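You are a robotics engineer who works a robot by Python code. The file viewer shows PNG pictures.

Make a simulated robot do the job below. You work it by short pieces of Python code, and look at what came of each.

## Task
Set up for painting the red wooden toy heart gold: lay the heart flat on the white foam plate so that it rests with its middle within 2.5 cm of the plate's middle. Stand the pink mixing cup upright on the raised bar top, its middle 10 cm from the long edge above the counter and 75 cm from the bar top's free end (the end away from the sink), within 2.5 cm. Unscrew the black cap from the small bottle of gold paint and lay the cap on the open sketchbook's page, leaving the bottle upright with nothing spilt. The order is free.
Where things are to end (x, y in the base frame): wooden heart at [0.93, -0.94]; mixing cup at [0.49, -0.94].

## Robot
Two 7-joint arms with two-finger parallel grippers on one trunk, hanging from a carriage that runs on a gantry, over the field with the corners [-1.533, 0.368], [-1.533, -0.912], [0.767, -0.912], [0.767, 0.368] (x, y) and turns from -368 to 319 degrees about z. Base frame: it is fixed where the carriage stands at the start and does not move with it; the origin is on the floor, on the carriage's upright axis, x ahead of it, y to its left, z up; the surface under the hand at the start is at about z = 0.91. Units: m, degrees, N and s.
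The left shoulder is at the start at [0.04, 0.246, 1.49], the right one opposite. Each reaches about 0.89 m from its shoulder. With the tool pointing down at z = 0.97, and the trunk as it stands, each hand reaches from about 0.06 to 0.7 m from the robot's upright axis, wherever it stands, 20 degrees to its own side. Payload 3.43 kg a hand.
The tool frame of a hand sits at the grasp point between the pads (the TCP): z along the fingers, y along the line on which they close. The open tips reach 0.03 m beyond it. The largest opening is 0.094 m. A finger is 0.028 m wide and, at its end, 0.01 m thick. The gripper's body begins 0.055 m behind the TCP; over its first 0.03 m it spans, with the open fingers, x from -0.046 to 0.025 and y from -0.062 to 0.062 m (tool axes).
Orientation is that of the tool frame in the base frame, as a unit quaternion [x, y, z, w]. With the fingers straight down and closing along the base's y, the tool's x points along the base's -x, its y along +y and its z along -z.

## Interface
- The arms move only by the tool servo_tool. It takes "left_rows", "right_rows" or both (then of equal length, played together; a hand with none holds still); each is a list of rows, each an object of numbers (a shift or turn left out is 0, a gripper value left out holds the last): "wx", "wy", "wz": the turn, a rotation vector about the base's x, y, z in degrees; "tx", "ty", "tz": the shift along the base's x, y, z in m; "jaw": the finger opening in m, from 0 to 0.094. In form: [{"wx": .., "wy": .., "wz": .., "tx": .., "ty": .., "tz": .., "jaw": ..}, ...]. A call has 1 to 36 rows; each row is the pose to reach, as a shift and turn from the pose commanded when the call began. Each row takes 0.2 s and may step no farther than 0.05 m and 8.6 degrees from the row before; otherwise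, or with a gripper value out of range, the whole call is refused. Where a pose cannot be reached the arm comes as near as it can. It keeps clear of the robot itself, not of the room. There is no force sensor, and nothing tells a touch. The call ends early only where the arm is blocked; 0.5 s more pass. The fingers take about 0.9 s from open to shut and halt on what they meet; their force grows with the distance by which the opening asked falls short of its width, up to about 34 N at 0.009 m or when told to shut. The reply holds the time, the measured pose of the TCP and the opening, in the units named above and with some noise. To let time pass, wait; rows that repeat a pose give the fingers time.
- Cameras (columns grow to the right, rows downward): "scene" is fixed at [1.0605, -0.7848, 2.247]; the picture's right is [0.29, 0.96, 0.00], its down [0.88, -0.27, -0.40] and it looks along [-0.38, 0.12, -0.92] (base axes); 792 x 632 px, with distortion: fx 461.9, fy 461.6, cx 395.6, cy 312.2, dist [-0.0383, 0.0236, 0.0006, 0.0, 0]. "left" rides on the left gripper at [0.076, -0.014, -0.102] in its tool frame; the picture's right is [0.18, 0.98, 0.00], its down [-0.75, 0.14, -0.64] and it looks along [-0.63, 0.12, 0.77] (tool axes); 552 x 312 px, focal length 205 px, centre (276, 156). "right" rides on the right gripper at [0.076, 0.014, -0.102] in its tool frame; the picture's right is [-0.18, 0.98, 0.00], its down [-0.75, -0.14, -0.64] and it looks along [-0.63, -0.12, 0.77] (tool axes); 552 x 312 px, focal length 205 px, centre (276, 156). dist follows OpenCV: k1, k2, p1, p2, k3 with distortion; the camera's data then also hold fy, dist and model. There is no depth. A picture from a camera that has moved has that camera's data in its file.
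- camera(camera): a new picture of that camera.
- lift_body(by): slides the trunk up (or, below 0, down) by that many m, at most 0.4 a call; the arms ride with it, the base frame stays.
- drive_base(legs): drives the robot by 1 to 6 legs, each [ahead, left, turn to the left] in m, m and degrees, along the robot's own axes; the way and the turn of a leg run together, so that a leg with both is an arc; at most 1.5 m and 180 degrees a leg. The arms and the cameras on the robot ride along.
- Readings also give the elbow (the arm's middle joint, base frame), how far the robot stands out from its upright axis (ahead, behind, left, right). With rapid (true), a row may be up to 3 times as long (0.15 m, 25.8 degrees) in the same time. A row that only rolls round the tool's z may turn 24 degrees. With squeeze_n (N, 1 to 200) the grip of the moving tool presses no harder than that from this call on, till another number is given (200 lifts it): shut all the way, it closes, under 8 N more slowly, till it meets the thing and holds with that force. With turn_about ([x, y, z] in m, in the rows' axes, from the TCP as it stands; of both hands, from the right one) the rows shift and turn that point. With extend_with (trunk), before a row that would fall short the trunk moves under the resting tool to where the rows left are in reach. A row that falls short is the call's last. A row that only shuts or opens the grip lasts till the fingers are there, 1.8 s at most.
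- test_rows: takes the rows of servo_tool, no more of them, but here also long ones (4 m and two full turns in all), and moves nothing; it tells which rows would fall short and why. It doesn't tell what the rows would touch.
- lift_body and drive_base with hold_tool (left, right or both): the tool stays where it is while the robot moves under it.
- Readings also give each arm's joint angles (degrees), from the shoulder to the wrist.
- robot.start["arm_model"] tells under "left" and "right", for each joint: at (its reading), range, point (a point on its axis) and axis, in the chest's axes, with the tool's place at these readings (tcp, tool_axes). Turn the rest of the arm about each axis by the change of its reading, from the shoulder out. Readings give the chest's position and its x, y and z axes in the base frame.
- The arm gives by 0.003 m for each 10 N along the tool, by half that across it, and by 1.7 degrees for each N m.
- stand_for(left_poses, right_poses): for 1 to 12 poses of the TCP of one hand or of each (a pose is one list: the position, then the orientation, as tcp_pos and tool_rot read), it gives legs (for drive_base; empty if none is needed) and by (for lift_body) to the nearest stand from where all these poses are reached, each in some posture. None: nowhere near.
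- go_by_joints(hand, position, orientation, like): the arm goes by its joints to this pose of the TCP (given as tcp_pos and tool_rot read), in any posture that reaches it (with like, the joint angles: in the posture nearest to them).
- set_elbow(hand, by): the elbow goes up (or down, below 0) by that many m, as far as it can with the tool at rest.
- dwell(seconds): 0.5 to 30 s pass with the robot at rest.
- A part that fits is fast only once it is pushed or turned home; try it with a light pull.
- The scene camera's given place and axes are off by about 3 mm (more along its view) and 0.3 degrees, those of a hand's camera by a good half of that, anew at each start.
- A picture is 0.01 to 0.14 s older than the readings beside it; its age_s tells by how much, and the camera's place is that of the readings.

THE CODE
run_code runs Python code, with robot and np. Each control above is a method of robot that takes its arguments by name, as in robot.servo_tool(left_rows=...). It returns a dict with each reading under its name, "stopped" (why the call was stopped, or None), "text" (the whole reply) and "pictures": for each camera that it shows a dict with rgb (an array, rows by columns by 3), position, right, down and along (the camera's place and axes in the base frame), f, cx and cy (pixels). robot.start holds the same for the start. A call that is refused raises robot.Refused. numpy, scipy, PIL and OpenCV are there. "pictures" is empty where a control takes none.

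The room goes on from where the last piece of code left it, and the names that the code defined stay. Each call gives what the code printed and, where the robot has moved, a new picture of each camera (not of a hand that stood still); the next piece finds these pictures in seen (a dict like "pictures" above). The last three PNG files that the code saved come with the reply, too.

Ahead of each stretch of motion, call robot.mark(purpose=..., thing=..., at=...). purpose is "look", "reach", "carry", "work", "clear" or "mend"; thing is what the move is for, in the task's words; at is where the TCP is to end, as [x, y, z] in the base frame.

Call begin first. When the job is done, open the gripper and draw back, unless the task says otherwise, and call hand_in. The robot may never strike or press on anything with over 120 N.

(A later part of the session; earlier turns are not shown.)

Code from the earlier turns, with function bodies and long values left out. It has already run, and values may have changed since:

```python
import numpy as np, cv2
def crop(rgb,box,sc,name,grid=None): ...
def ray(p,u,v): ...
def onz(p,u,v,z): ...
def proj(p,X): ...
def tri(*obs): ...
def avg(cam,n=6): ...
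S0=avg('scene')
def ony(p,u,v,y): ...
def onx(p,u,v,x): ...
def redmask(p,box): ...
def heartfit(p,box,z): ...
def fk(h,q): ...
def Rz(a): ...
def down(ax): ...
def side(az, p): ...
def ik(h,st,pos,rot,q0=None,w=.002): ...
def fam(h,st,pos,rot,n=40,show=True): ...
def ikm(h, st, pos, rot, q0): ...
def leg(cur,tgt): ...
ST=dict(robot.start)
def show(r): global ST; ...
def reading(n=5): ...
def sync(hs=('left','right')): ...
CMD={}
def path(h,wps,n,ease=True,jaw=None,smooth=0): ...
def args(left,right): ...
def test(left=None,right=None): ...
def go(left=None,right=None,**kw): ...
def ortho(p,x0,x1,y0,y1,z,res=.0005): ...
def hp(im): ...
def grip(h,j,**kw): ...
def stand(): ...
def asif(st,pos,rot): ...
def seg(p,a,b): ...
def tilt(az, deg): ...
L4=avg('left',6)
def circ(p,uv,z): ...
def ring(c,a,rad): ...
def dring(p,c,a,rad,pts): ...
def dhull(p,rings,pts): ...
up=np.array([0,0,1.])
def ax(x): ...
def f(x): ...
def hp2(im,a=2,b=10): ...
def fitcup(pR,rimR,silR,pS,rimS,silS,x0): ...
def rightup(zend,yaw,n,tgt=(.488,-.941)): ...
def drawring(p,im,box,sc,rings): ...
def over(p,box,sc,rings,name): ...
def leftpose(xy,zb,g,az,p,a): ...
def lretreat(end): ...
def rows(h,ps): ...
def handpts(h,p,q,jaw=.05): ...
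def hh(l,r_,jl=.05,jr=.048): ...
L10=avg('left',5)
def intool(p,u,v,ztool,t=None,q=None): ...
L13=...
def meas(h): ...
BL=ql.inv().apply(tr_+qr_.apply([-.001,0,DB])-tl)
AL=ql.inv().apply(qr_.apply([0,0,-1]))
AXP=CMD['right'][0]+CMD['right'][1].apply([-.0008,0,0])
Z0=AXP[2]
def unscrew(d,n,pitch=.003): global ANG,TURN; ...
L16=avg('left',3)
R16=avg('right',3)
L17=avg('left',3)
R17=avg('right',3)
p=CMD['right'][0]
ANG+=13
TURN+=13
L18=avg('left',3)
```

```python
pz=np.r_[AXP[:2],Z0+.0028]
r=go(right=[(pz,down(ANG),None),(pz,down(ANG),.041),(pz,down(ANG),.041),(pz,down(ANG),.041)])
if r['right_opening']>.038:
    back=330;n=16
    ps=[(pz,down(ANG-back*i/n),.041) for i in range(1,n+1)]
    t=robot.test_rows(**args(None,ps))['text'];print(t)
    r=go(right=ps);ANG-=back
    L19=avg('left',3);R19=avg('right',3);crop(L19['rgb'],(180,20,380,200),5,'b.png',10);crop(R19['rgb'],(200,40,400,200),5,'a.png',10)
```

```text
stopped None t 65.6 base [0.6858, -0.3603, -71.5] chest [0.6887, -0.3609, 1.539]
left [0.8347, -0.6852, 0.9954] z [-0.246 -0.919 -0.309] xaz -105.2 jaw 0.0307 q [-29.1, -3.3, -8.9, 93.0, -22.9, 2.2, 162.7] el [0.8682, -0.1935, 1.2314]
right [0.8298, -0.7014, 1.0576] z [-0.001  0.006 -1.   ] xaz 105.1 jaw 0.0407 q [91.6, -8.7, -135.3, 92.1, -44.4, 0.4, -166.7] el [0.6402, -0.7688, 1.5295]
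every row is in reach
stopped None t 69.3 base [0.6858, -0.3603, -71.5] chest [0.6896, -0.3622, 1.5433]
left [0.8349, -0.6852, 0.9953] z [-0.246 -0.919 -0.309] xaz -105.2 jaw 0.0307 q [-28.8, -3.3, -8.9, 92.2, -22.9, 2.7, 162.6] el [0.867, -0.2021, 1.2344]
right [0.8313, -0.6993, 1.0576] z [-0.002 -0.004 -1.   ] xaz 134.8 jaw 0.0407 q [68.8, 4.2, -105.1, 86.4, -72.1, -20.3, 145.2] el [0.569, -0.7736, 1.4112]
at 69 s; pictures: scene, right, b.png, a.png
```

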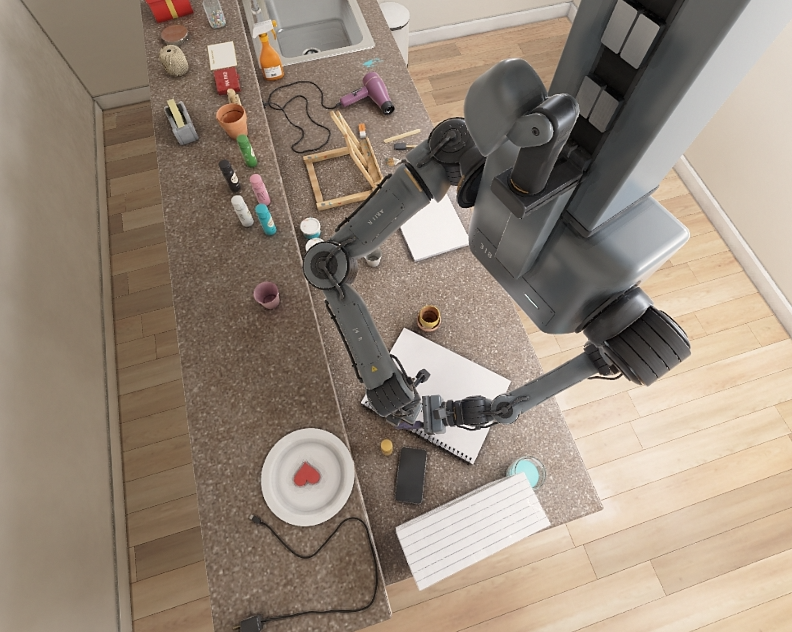

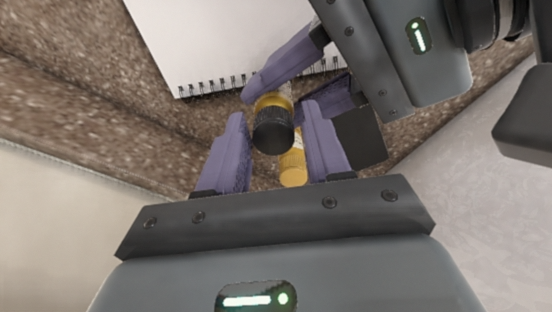

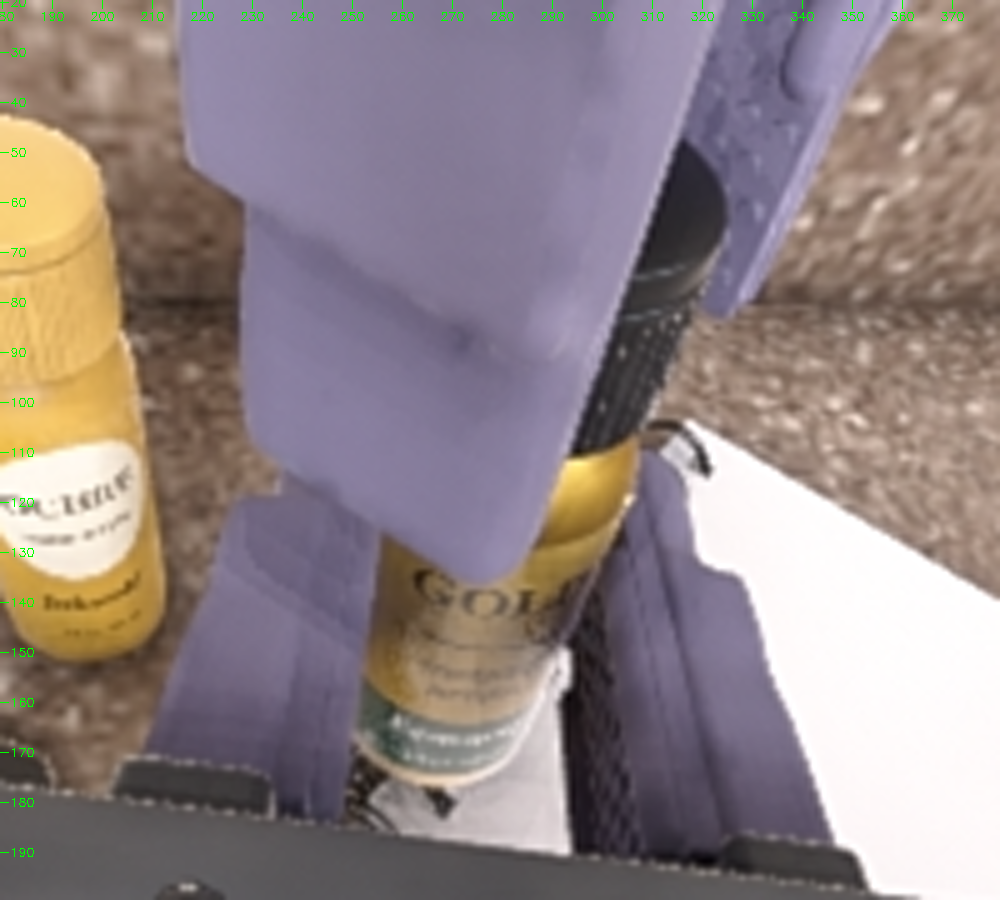

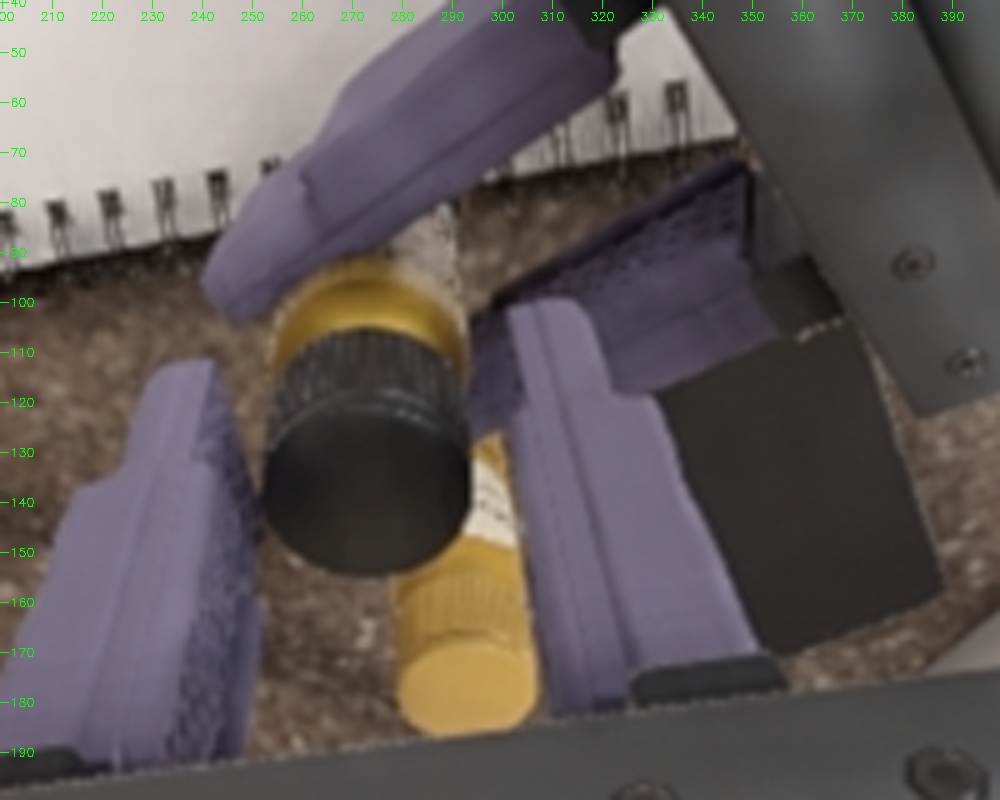

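```python
r=grip('right',0)
def unscrew(d,n,bias=.003,pitch=.003):
    global ANG,TURN
    ps=[];z0=CMD['right'][0][2];z1=Z0+pitch*(TURN+d)/360+bias
    for i in range(1,n+1):
        q=down(ANG+d*i/n);ps.append((np.r_[AXP[:2],z0+(z1-z0)*i/n]-q.apply([-.0008,0,0]),q,None))
    r=go(right=ps);ANG+=d;TURN+=d;return r
r=unscrew(110,13)
L20=avg('left',3);crop(L20['rgb'],(180,20,380,200),5,'b.png',10);print(TURN)
```

```text
stopped None t 70.0 base [0.6858, -0.3603, -71.5] chest [0.6896, -0.3623, 1.5433]
left [0.8349, -0.6862, 0.9956] z [-0.247 -0.918 -0.31 ] xaz -105.0 jaw 0.0307 q [-28.9, -3.2, -8.9, 92.3, -22.9, 2.8, 162.7] el [0.8697, -0.1999, 1.2321]
right [0.8308, -0.6996, 1.0576] z [-0.002 -0.004 -1.   ] xaz 134.8 jaw 0.0286 q [68.7, 4.3, -105.1, 86.4, -72.2, -20.3, 145.2] el [0.569, -0.7736, 1.4112]
stopped None t 73.1 base [0.6858, -0.3603, -71.5] chest [0.6887, -0.3607, 1.5415]
left [0.8341, -0.685, 0.995] z [-0.246 -0.919 -0.309] xaz -105.2 jaw 0.0307 q [-29.0, -3.3, -8.9, 92.7, -22.9, 2.4, 162.7] el [0.8719, -0.1989, 1.2302]
right [0.828, -0.7017, 1.0603] z [ 0.001 -0.002 -1.   ] xaz -114.9 jaw 0.0285 q [83.5, -1.7, -123.6, 90.7, -56.6, -7.0, 45.4] el [0.6083, -0.7831, 1.4871]
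415.0
at 73 s; pictures: scene, right, b.png
```

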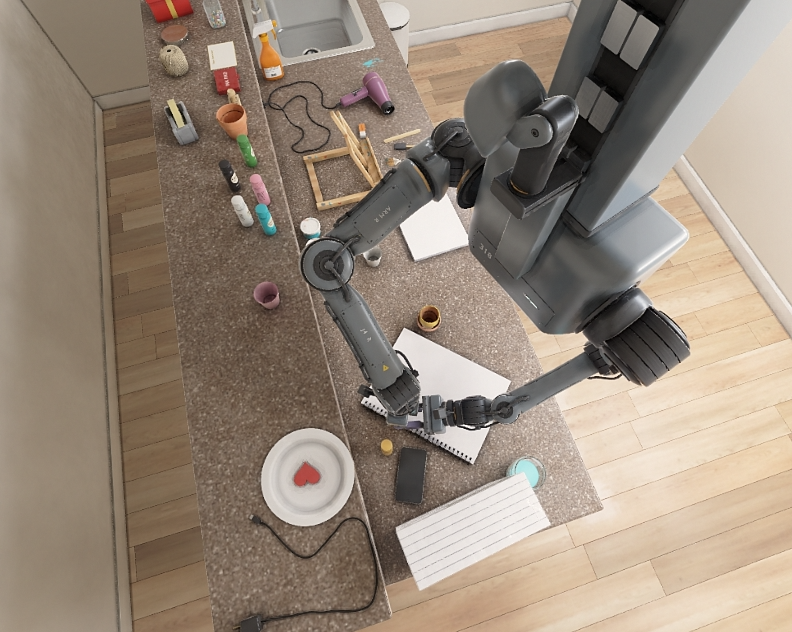

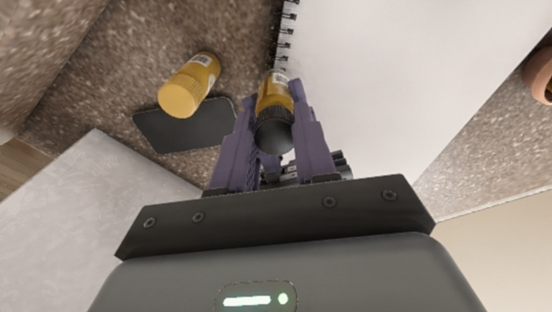

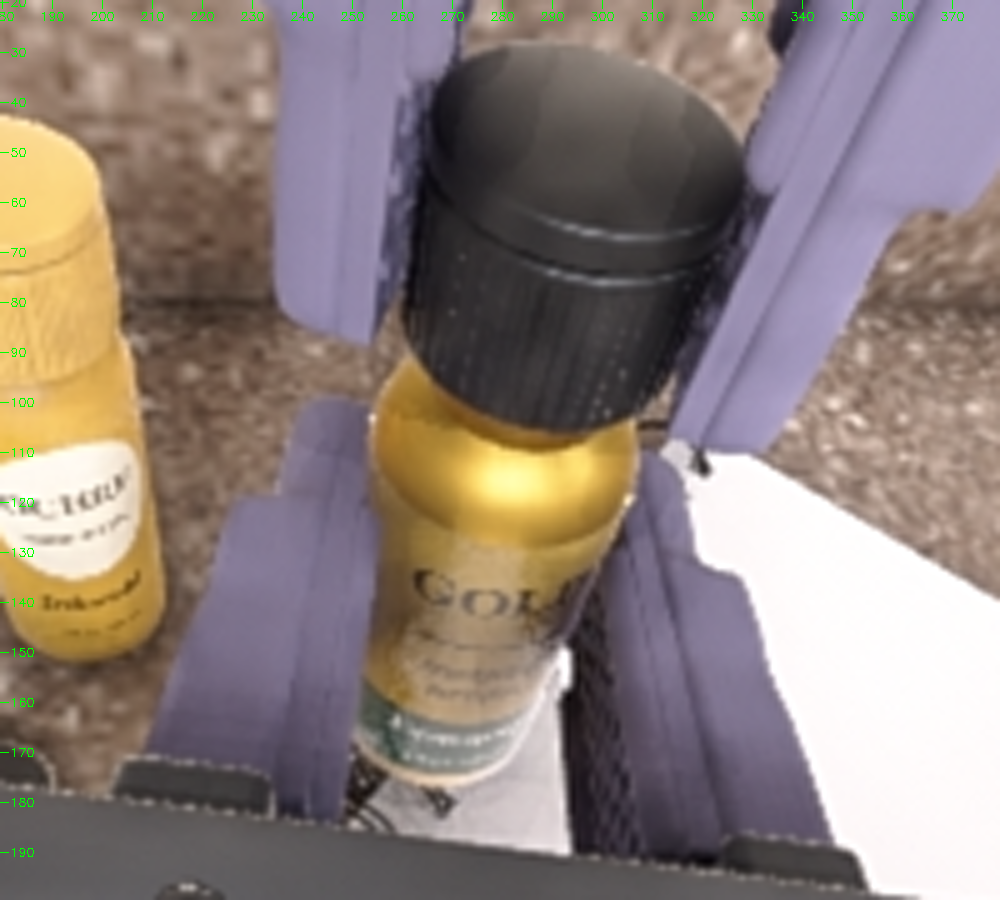

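```python
tr_,qr_=meas('right')
over(L20,(220,10,360,140),7,[ring(tr_+qr_.apply([-.001,0,z]),up,.0146) for z in(.0135,.0345)]+[tr_+qr_.apply([[x,s_*y,.03] for x,y in((-.013,.0143),(.013,.0143),(.013,.0243),(-.013,.0243))]) for s_ in(-1,1)],'a.png')
crop(R19['rgb'],(150,70,210,120),14,'c.png',5)
print('c4',tri((R19,176,97.5),(L19,317,103.5)),tri((R19,176,97.5),(L19,317,103.5),(L10,336,84),(R17,227,145)),tri((L10,336,84),(L4,123.5,60)))
print('c3',tri((L10,16.5,195.5),(S0,472,463)),'c1',tri((L10,501,247),(S0,403.7,327.4)))
p=CMD['right'][0]
robot.mark(purpose='carry',thing='black cap',at=[.68,-.62,.958])
r=go(right=path('right',[(p+[0,0,.03],CMD['right'][1])],4))
L21=avg('left',3);crop(L21['rgb'],(200,0,380,190),5,'b.png',10)
```

```text
c4 (array([ 0.7451, -0.7915,  0.9238]), [0.0004, 0.0004]) (array([ 0.7461, -0.7877,  0.9288]), [0.0003, 0.0021, 0.0022, 0.0012]) (array([ 0.745 , -0.7853,  0.9317]), [0.0008, 0.0008])
c3 (array([ 0.9995, -0.5447,  0.9239]), [0.0021, 0.0021]) c1 (array([ 0.5607, -0.605 ,  0.9268]), [0.0027, 0.0027])
stopped None t 74.4 base [0.6858, -0.3603, -71.5] chest [0.6888, -0.3607, 1.5415]
left [0.8342, -0.685, 0.995] z [-0.246 -0.919 -0.309] xaz -105.2 jaw 0.0307 q [-29.0, -3.3, -8.9, 92.7, -22.9, 2.4, 162.7] el [0.8719, -0.1989, 1.2302]
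right [0.8303, -0.7021, 1.091] z [ 0.004 -0.002 -1.   ] xaz -115.0 jaw 0.0285 q [86.5, -0.5, -121.0, 94.3, -59.3, -5.9, 47.4] el [0.6012, -0.7869, 1.5049]
at 74 s; pictures: scene, right, a.png, c.png, b.png
```

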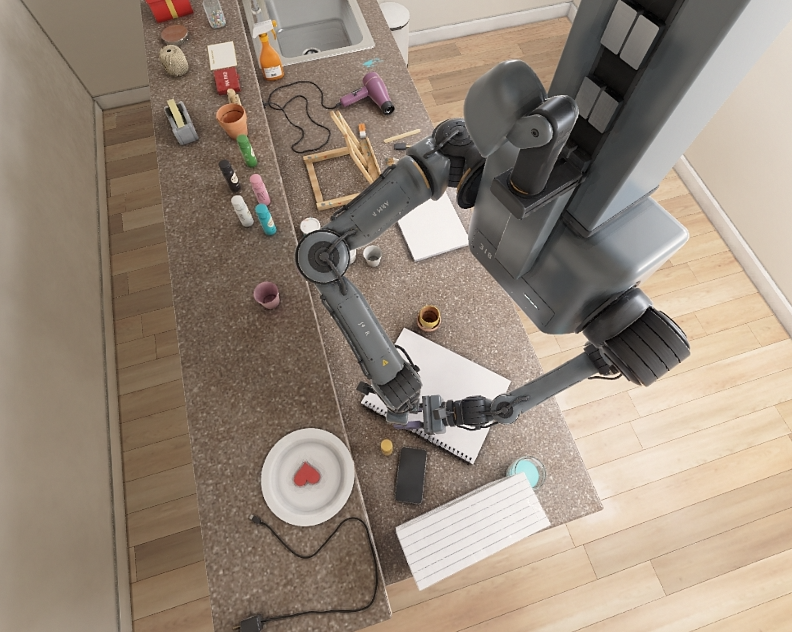

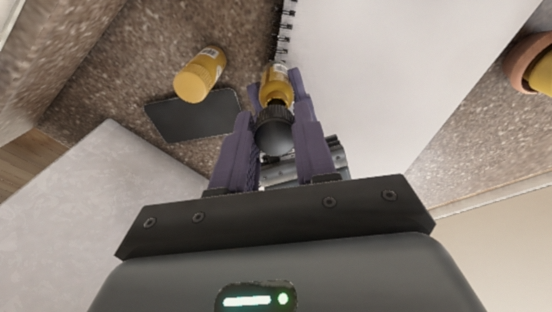

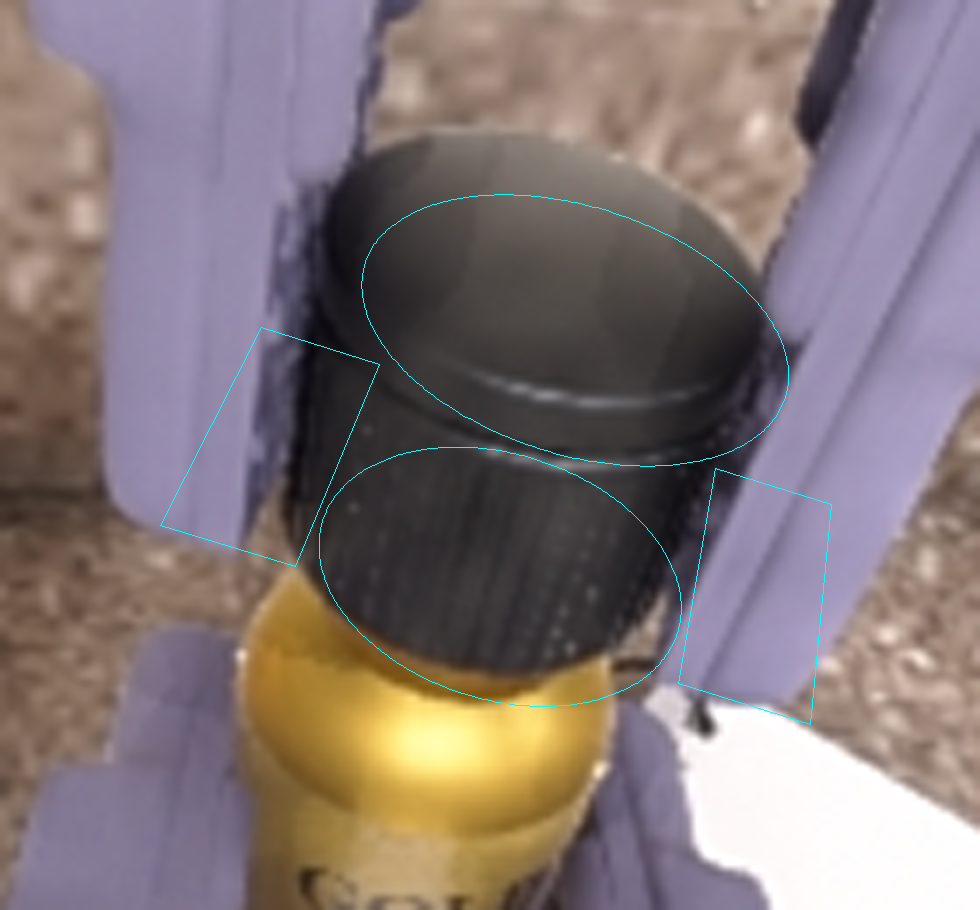

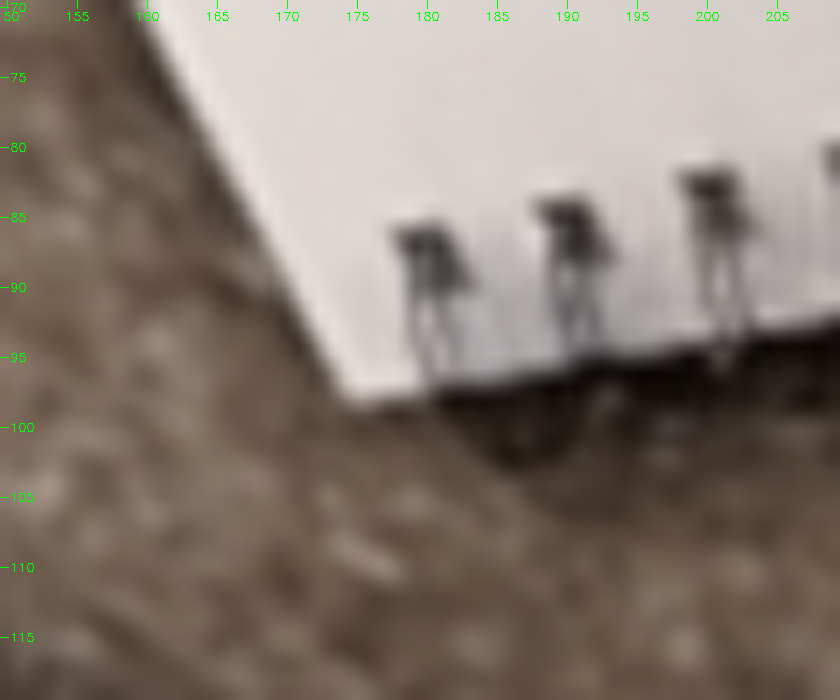

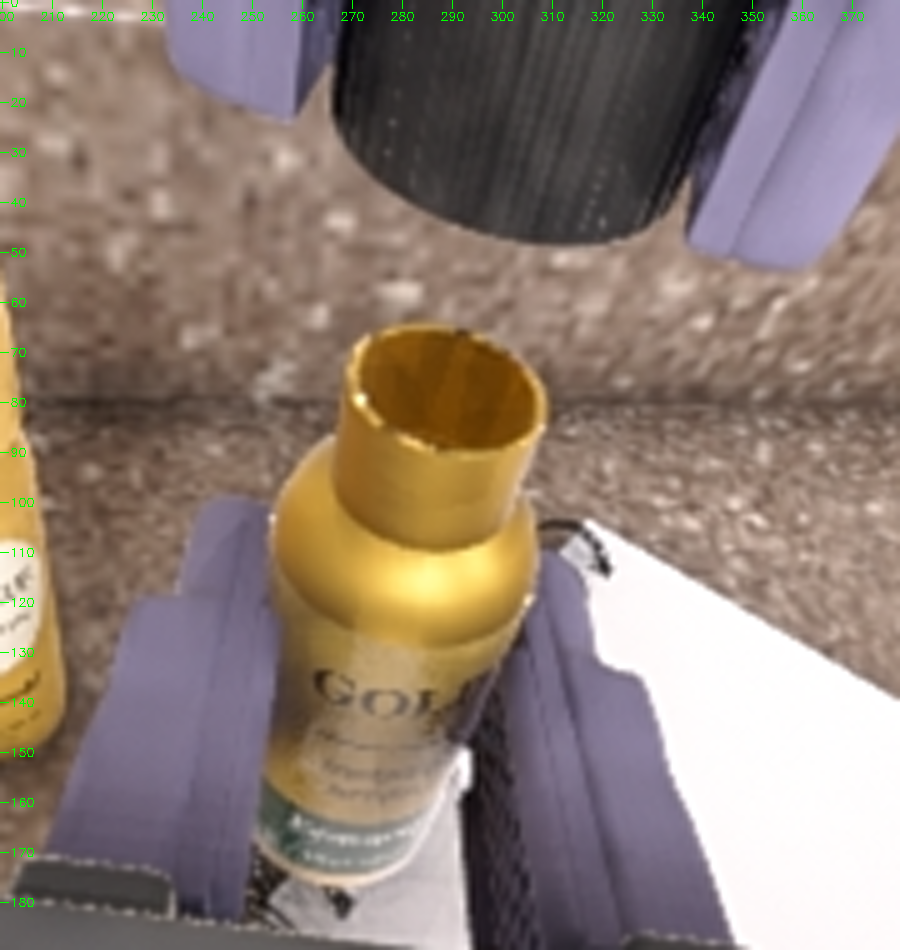

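```python
q=CMD['right'][1]
pr=path('right',[((.74,-.69,1.085),q),((.68,-.625,1.02),q),((.68,-.622,.966),q)],9,smooth=1)
lm=meas('left');print([round(hh(lm,b,.031,.029),3) for b in pr])
t=robot.test_rows(**args(None,pr))['text'];print(t)
if 'every row' in t and min(hh(lm,b,.031,.029) for b in pr)>.02:
    r=go(right=pr);R22=avg('right',3);L22=avg('left',3);crop(R22['rgb'],(200,60,360,200),6,'a.png',10)
```

```text
[np.float64(0.045), np.float64(0.049), np.float64(0.049), np.float64(0.054), np.float64(0.059), np.float64(0.068), np.float64(0.063), np.float64(0.059), np.float64(0.058)]
every row is in reach
stopped None t 76.7 base [0.6857, -0.3603, -71.5] chest [0.6893, -0.3618, 1.543]
left [0.8341, -0.685, 0.995] z [-0.246 -0.919 -0.309] xaz -105.2 jaw 0.0307 q [-28.9, -3.3, -8.9, 92.4, -22.9, 2.6, 162.6] el [0.8696, -0.2019, 1.2339]
right [0.6805, -0.6215, 0.9651] z [ 0.004 -0.002 -1.   ] xaz -115.0 jaw 0.0285 q [65.6, 16.8, -127.5, 104.4, -50.6, -33.1, 36.9] el [0.488, -0.7794, 1.3911]
at 77 s; pictures: scene, right, a.png
```

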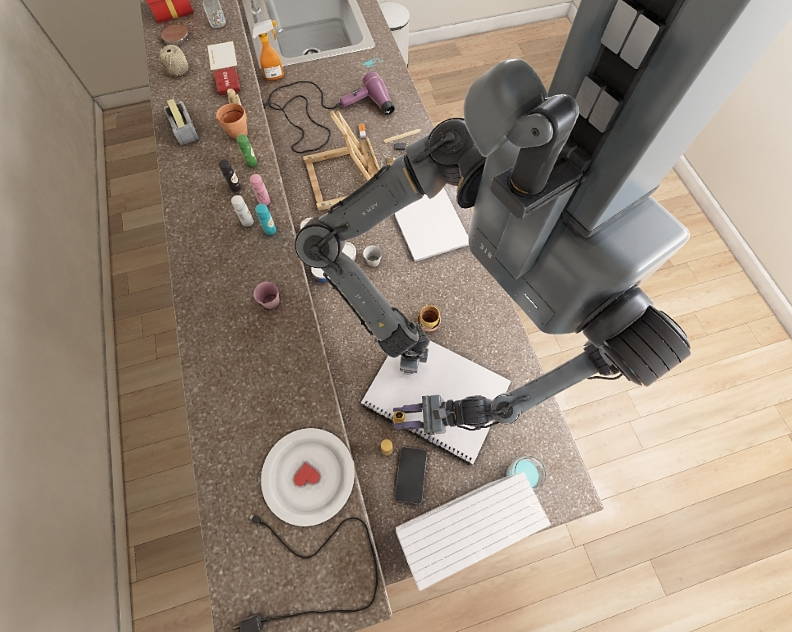

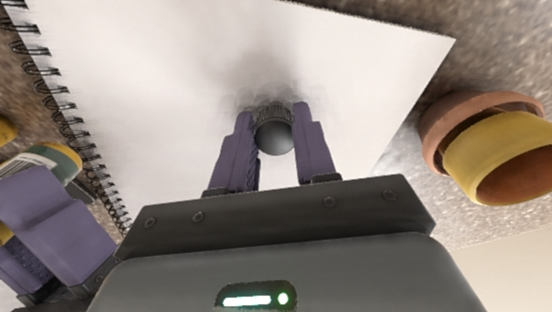

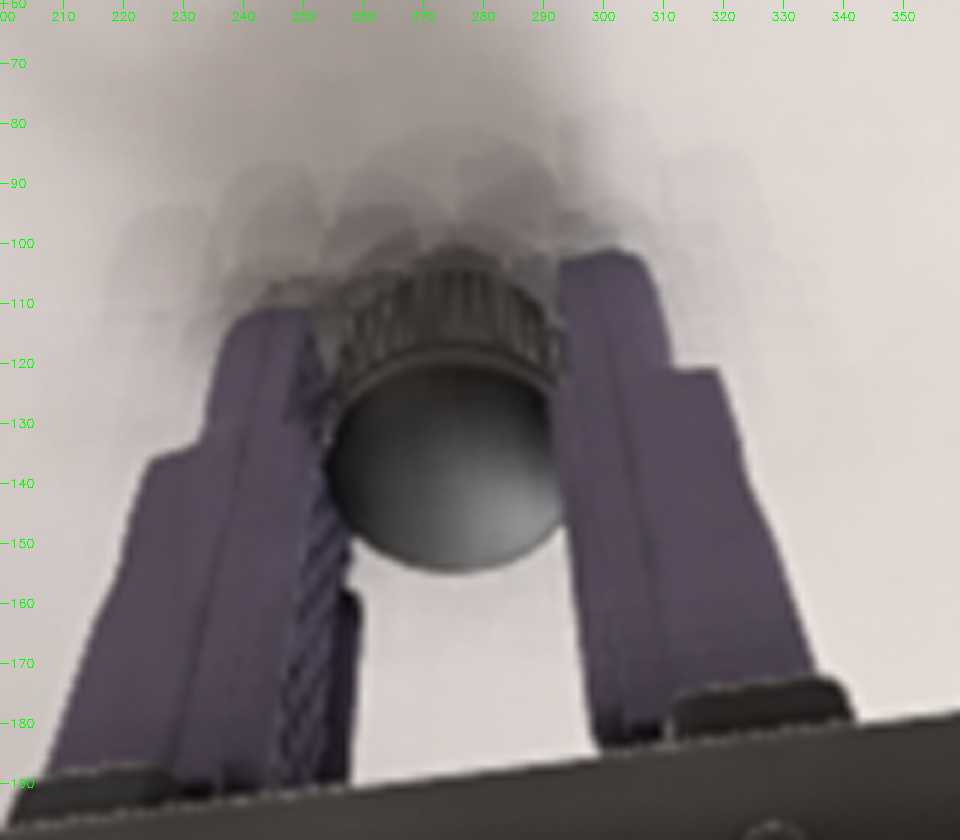

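```python
print('c1',tri((R22,456.5,39),(L10,501,247)),tri((R22,456.5,39),(S0,403.7,327.4)),tri((R22,456.5,39),(L13,490.5,185)))
r=go(right=path('right',[((.68,-.622,.958),q)],2))
robot.mark(purpose='clear',thing='black cap',at=[.64,-.62,1.08])
R23=avg('right',2);crop(R23['rgb'],(200,60,360,200),6,'a.png',10)
```

```text
c1 (array([ 0.5611, -0.6022,  0.9288]), [0.0, 0.0]) (array([ 0.5673, -0.6091,  0.9404]), [0.0001, 0.0001]) (array([ 0.5613, -0.6024,  0.9296]), [0.0003, 0.0003])
stopped None t 77.5 base [0.6858, -0.3603, -71.5] chest [0.6894, -0.3618, 1.543]
left [0.8342, -0.6851, 0.995] z [-0.246 -0.919 -0.309] xaz -105.2 jaw 0.0307 q [-28.9, -3.3, -8.9, 92.4, -22.9, 2.6, 162.6] el [0.8691, -0.2004, 1.2338]
right [0.6807, -0.6235, 0.958] z [ 0.004 -0.002 -1.   ] xaz -115.0 jaw 0.0285 q [64.9, 16.7, -127.9, 103.2, -49.6, -33.1, 35.8] el [0.4899, -0.7785, 1.3831]
at 77 s; pictures: scene, right, a.png
```

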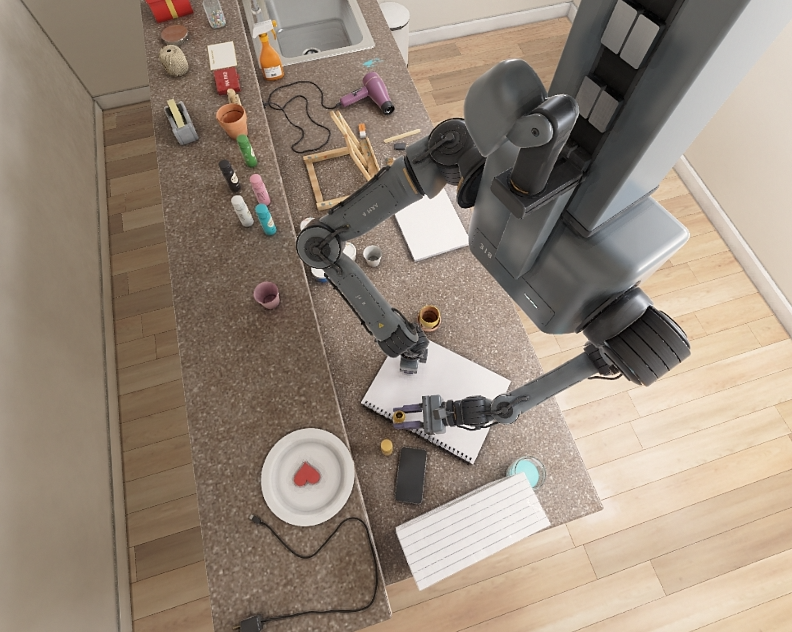

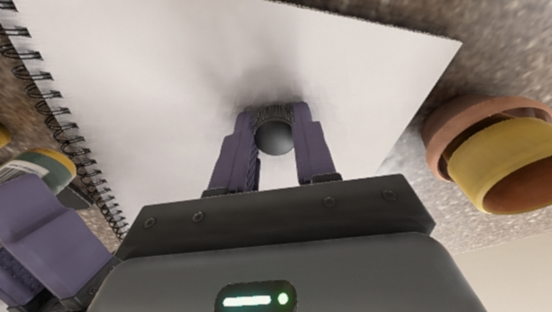

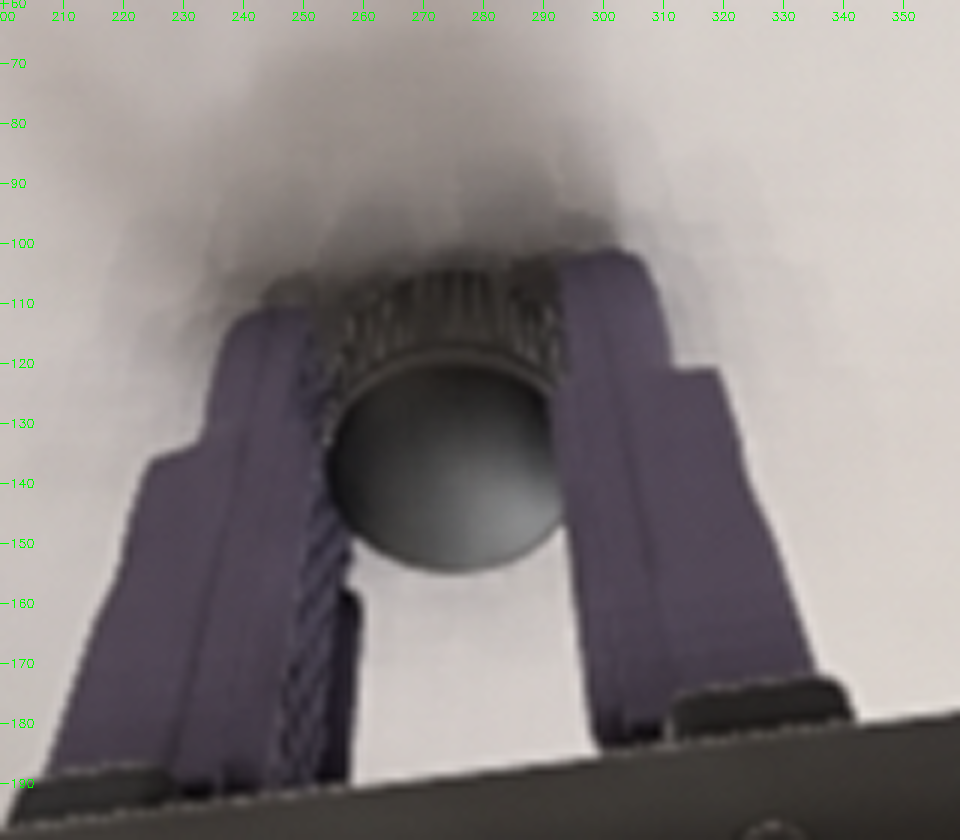

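```python
r=grip('right',.05)
tl,ql=meas('left');a=ql.apply(AL);print('bottle axis now',a.round(4),'bottom',(tl+ql.apply(BL)).round(4),'cmd-meas',(CMD['left'][0]-tl).round(4))
lq2=side(-81,18.1);BP=np.array([.827,-.768])
def lb(xy,z,q_):return np.r_[xy,z]-q_.apply(BL),q_
pl=path('left',[lb([.828,-.755],.944,side(-87,18.1)),lb(BP,.935,lq2),lb(BP,.917,lq2)],11,smooth=1)
p=CMD['right'][0]
pr=path('right',[(p+[0,0,.04],q),((.64,-.625,1.09),q)],5,smooth=1)
pl=[(CMD['left'][0],CMD['left'][1],None)]*1+pl
prx=pr+[pr[-1]]*(len(pl)-len(pr));print([round(hh(a,b,.031,.05),3) for a,b in zip(pl,prx)])
t=robot.test_rows(**args(pl,pr))['text'];print(t)
if 'every row' in t:
    robot.mark(purpose='carry',thing='bottle of gold paint',at=[float(v) for v in lb(BP,.91,lq2)[0]])
    r=go(left=pl,right=pr);tl,ql=meas('left');print('axis',ql.apply(AL).round(4),'bottom',(tl+ql.apply(BL)).round(4))
    L24=avg('left',3);R24=avg('right',3);crop(L24['rgb'],(150,30,380,200),5,'b.png',10)
```

```text
stopped None t 78.2 base [0.6858, -0.3603, -71.5] chest [0.6893, -0.3618, 1.543]
left [0.8342, -0.685, 0.995] z [-0.246 -0.919 -0.309] xaz -105.2 jaw 0.0307 q [-28.9, -3.3, -8.9, 92.4, -22.9, 2.6, 162.6] el [0.8691, -0.2004, 1.2338]
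right [0.6807, -0.6235, 0.9579] z [ 0.004 -0.002 -1.   ] xaz -115.0 jaw 0.0496 q [64.9, 16.7, -127.9, 103.2, -49.6, -33.1, 35.8] el [0.4899, -0.7785, 1.3831]
bottle axis now [6.0e-04 3.8e-03 1.0e+00] bottom [ 0.83   -0.7013  0.9464] cmd-meas [ 0.002  -0.0011  0.0014]
[np.float64(0.062), np.float64(0.072), np.float64(0.088), np.float64(0.098), np.float64(0.108), np.float64(0.102), np.float64(0.095), np.float64(0.089), np.float64(0.084), np.float64(0.077), np.float64(0.074), np.float64(0.075)]
left hand would fall short: row 9 (row 9: the arm would meet the robot's body; short by 0.005 m and 2.0 degrees; another posture of the arm reaches the last pose; with extend_with the robot looks for a place from which the rows are in reach)
at 78 s; pictures: scene, right
```

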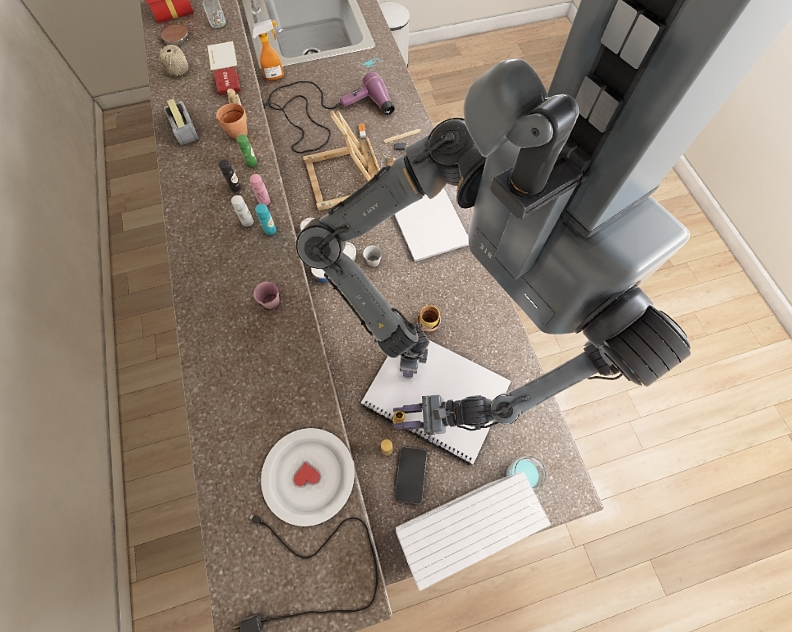

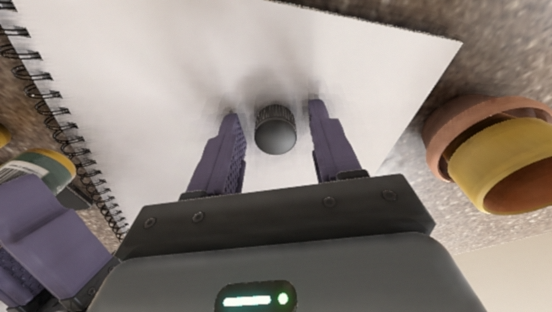

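```python
for az in(-81,-83,-85,-87,-90):
  for mid in(-95,az):
    lq2=side(az,18.1)
    pl=path('left',[lb([.829,-.752],.945,side(mid,18.1)),lb(BP,.935,lq2),lb(BP,.917,lq2),lb(BP,.909,lq2)],13,smooth=1)
    print(az,mid,robot.test_rows(**args(pl,None))['text'][:150],ikm('left',stand(),*lb(BP,.91,lq2),ST['left_joint angles'])[0::2])
```

```text
-81 -95 left hand would fall short: row 13 (row 13: the arm would meet the robot's body; short by 0.006 m and 0.0 degrees; another posture of the arm reaches  (array([-20, -17, -13,  73,   5,  15, 162]), array([ 0.81, -0.28,  1.23]))
-81 -81 left hand would fall short: row 9, 13 (row 9: the arm would meet the robot's body; short by 0.006 m and 2.0 degrees; another posture of the arm reache (array([-20, -17, -13,  73,   5,  15, 162]), array([ 0.81, -0.28,  1.23]))
-83 -95 every row is in reach (array([-20, -16, -13,  74,   2,  14, 161]), array([ 0.82, -0.28,  1.23]))
-83 -83 left hand would fall short: row 9 (row 9: the arm would meet the robot's body; short by 0.006 m and 2.0 degrees; another posture of the arm reaches th (array([-20, -16, -13,  74,   2,  14, 161]), array([ 0.82, -0.28,  1.23]))
-85 -95 every row is in reach (array([-20, -15, -13,  75,   0,  13, 161]), array([ 0.82, -0.28,  1.23]))
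-85 -85 every row is in reach (array([-20, -15, -13,  75,   0,  13, 161]), array([ 0.82, -0.28,  1.23]))
-87 -95 every row is in reach (array([-20, -14, -12,  75,  -3,  12, 160]), array([ 0.82, -0.27,  1.22]))
-87 -87 every row is in reach (array([-20, -14, -12,  75,  -3,  12, 160]), array([ 0.82, -0.27,  1.22]))
-90 -95 every row is in reach (array([-19, -13, -11,  76,  -6,  11, 160]), array([ 0.83, -0.27,  1.22]))
-90 -90 every row is in reach (array([-19, -13, -11,  76,  -6,  11, 160]), array([ 0.83, -0.27,  1.22]))
at 78 s; pictures: scene
```

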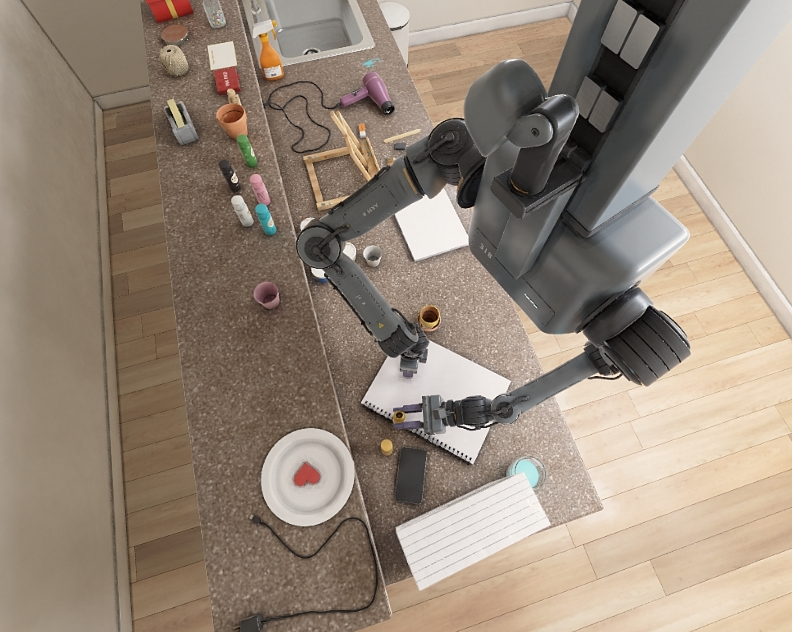

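```python
lq2=side(-85,18.1)
pl=path('left',[lb([.829,-.752],.945,side(-93,18.1)),lb(BP,.935,lq2),lb(BP,.917,lq2)],11,smooth=1)
pl=[(CMD['left'][0],CMD['left'][1],None)]+pl
t=robot.test_rows(**args(pl,pr))['text'];print(t)
if 'every row' in t:
    robot.mark(purpose='carry',thing='bottle of gold paint',at=[float(v) for v in lb(BP,.91,lq2)[0]])
    r=go(left=pl,right=pr);tl,ql=meas('left');print('axis',ql.apply(AL).round(4),'bottom',(tl+ql.apply(BL)).round(4))
    L24=avg('left',3);R24=avg('right',3);crop(L24['rgb'],(150,30,380,200),5,'b.png',10)
```

```text
every row is in reach
stopped None t 81.4 base [0.6858, -0.3603, -71.5] chest [0.6893, -0.3618, 1.5429]
left [0.8246, -0.7505, 0.9644] z [ 0.085 -0.948 -0.306] xaz -85.2 jaw 0.0307 q [-18.7, -9.1, -22.0, 76.2, 9.9, 12.0, 169.3] el [0.8472, -0.2684, 1.221]
right [0.6418, -0.6257, 1.0909] z [ 0.004 -0.002 -1.   ] xaz -115.0 jaw 0.0496 q [79.3, 25.9, -123.0, 128.7, -64.8, -30.7, 51.9] el [0.4461, -0.808, 1.4678]
axis [-0.0017  0.0065  1.    ] bottom [ 0.8263 -0.7674  0.9159]
at 81 s; pictures: scene, right, left, b.png
```

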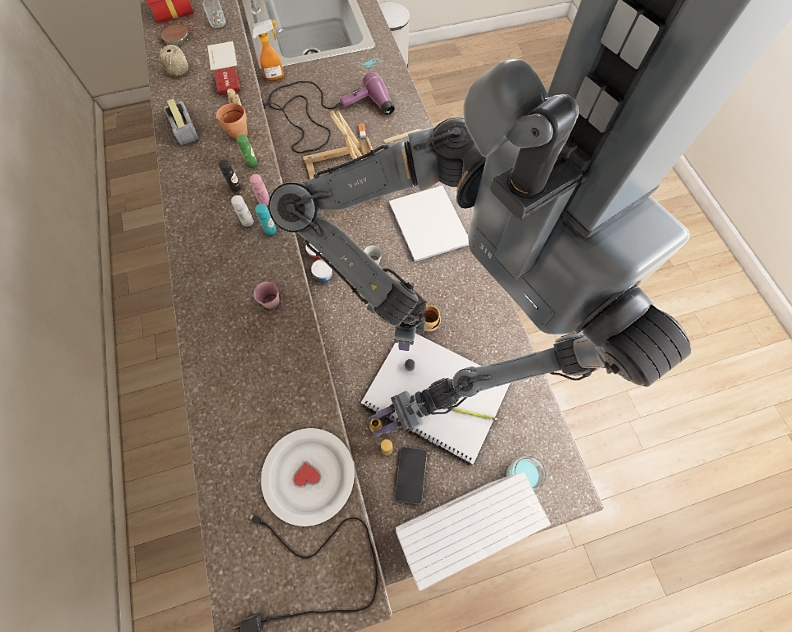

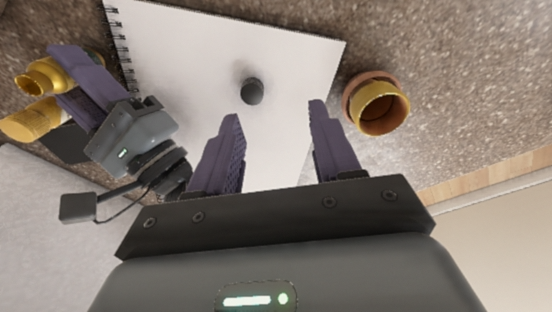

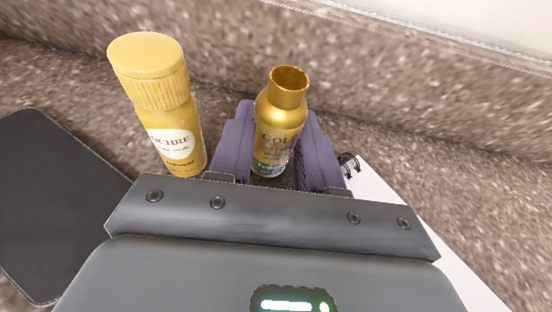

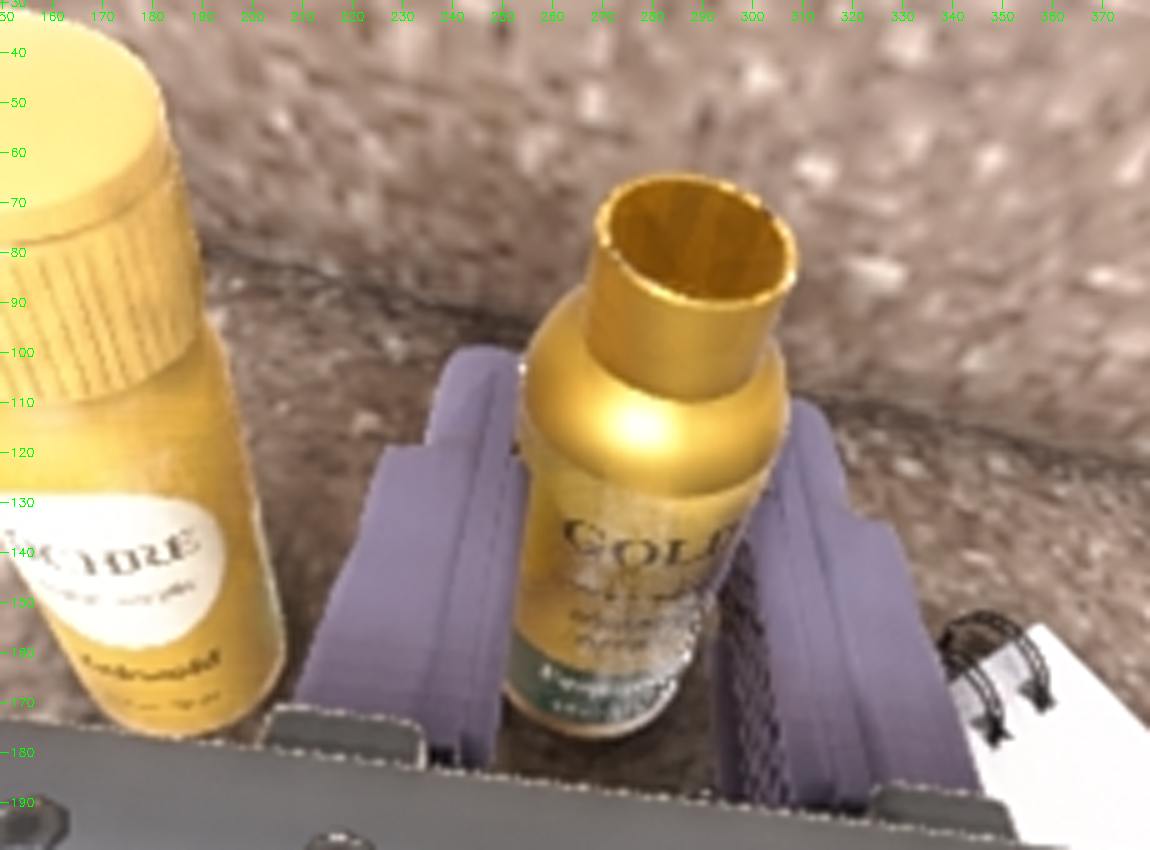

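```python
r=go(left=path('left',[lb(BP,.909,lq2)],3));tl,ql=meas('left');print('axis',ql.apply(AL).round(4),'bottom',(tl+ql.apply(BL)).round(4))
L25=avg('left',3);R25=avg('right',4);crop(L25['rgb'],(150,30,380,200),5,'b.png',10);crop(R25['rgb'],(0,10,200,180),6,'a.png',10)
```

```text
stopped None t 82.5 base [0.6858, -0.3603, -71.5] chest [0.6894, -0.3619, 1.5429]
left [0.8246, -0.7529, 0.9591] z [ 0.083 -0.949 -0.305] xaz -85.3 jaw 0.0307 q [-17.6, -9.5, -21.6, 73.8, 9.6, 13.4, 169.5] el [0.8494, -0.2774, 1.2173]
right [0.6419, -0.6259, 1.0909] z [ 0.004 -0.002 -1.   ] xaz -115.0 jaw 0.0496 q [79.3, 25.9, -123.0, 128.7, -64.7, -30.7, 51.9] el [0.4461, -0.808, 1.4678]
axis [-0.0014  0.0085  1.    ] bottom [ 0.8262 -0.7699  0.9106]
at 82 s; pictures: scene, left, b.png, a.png
```

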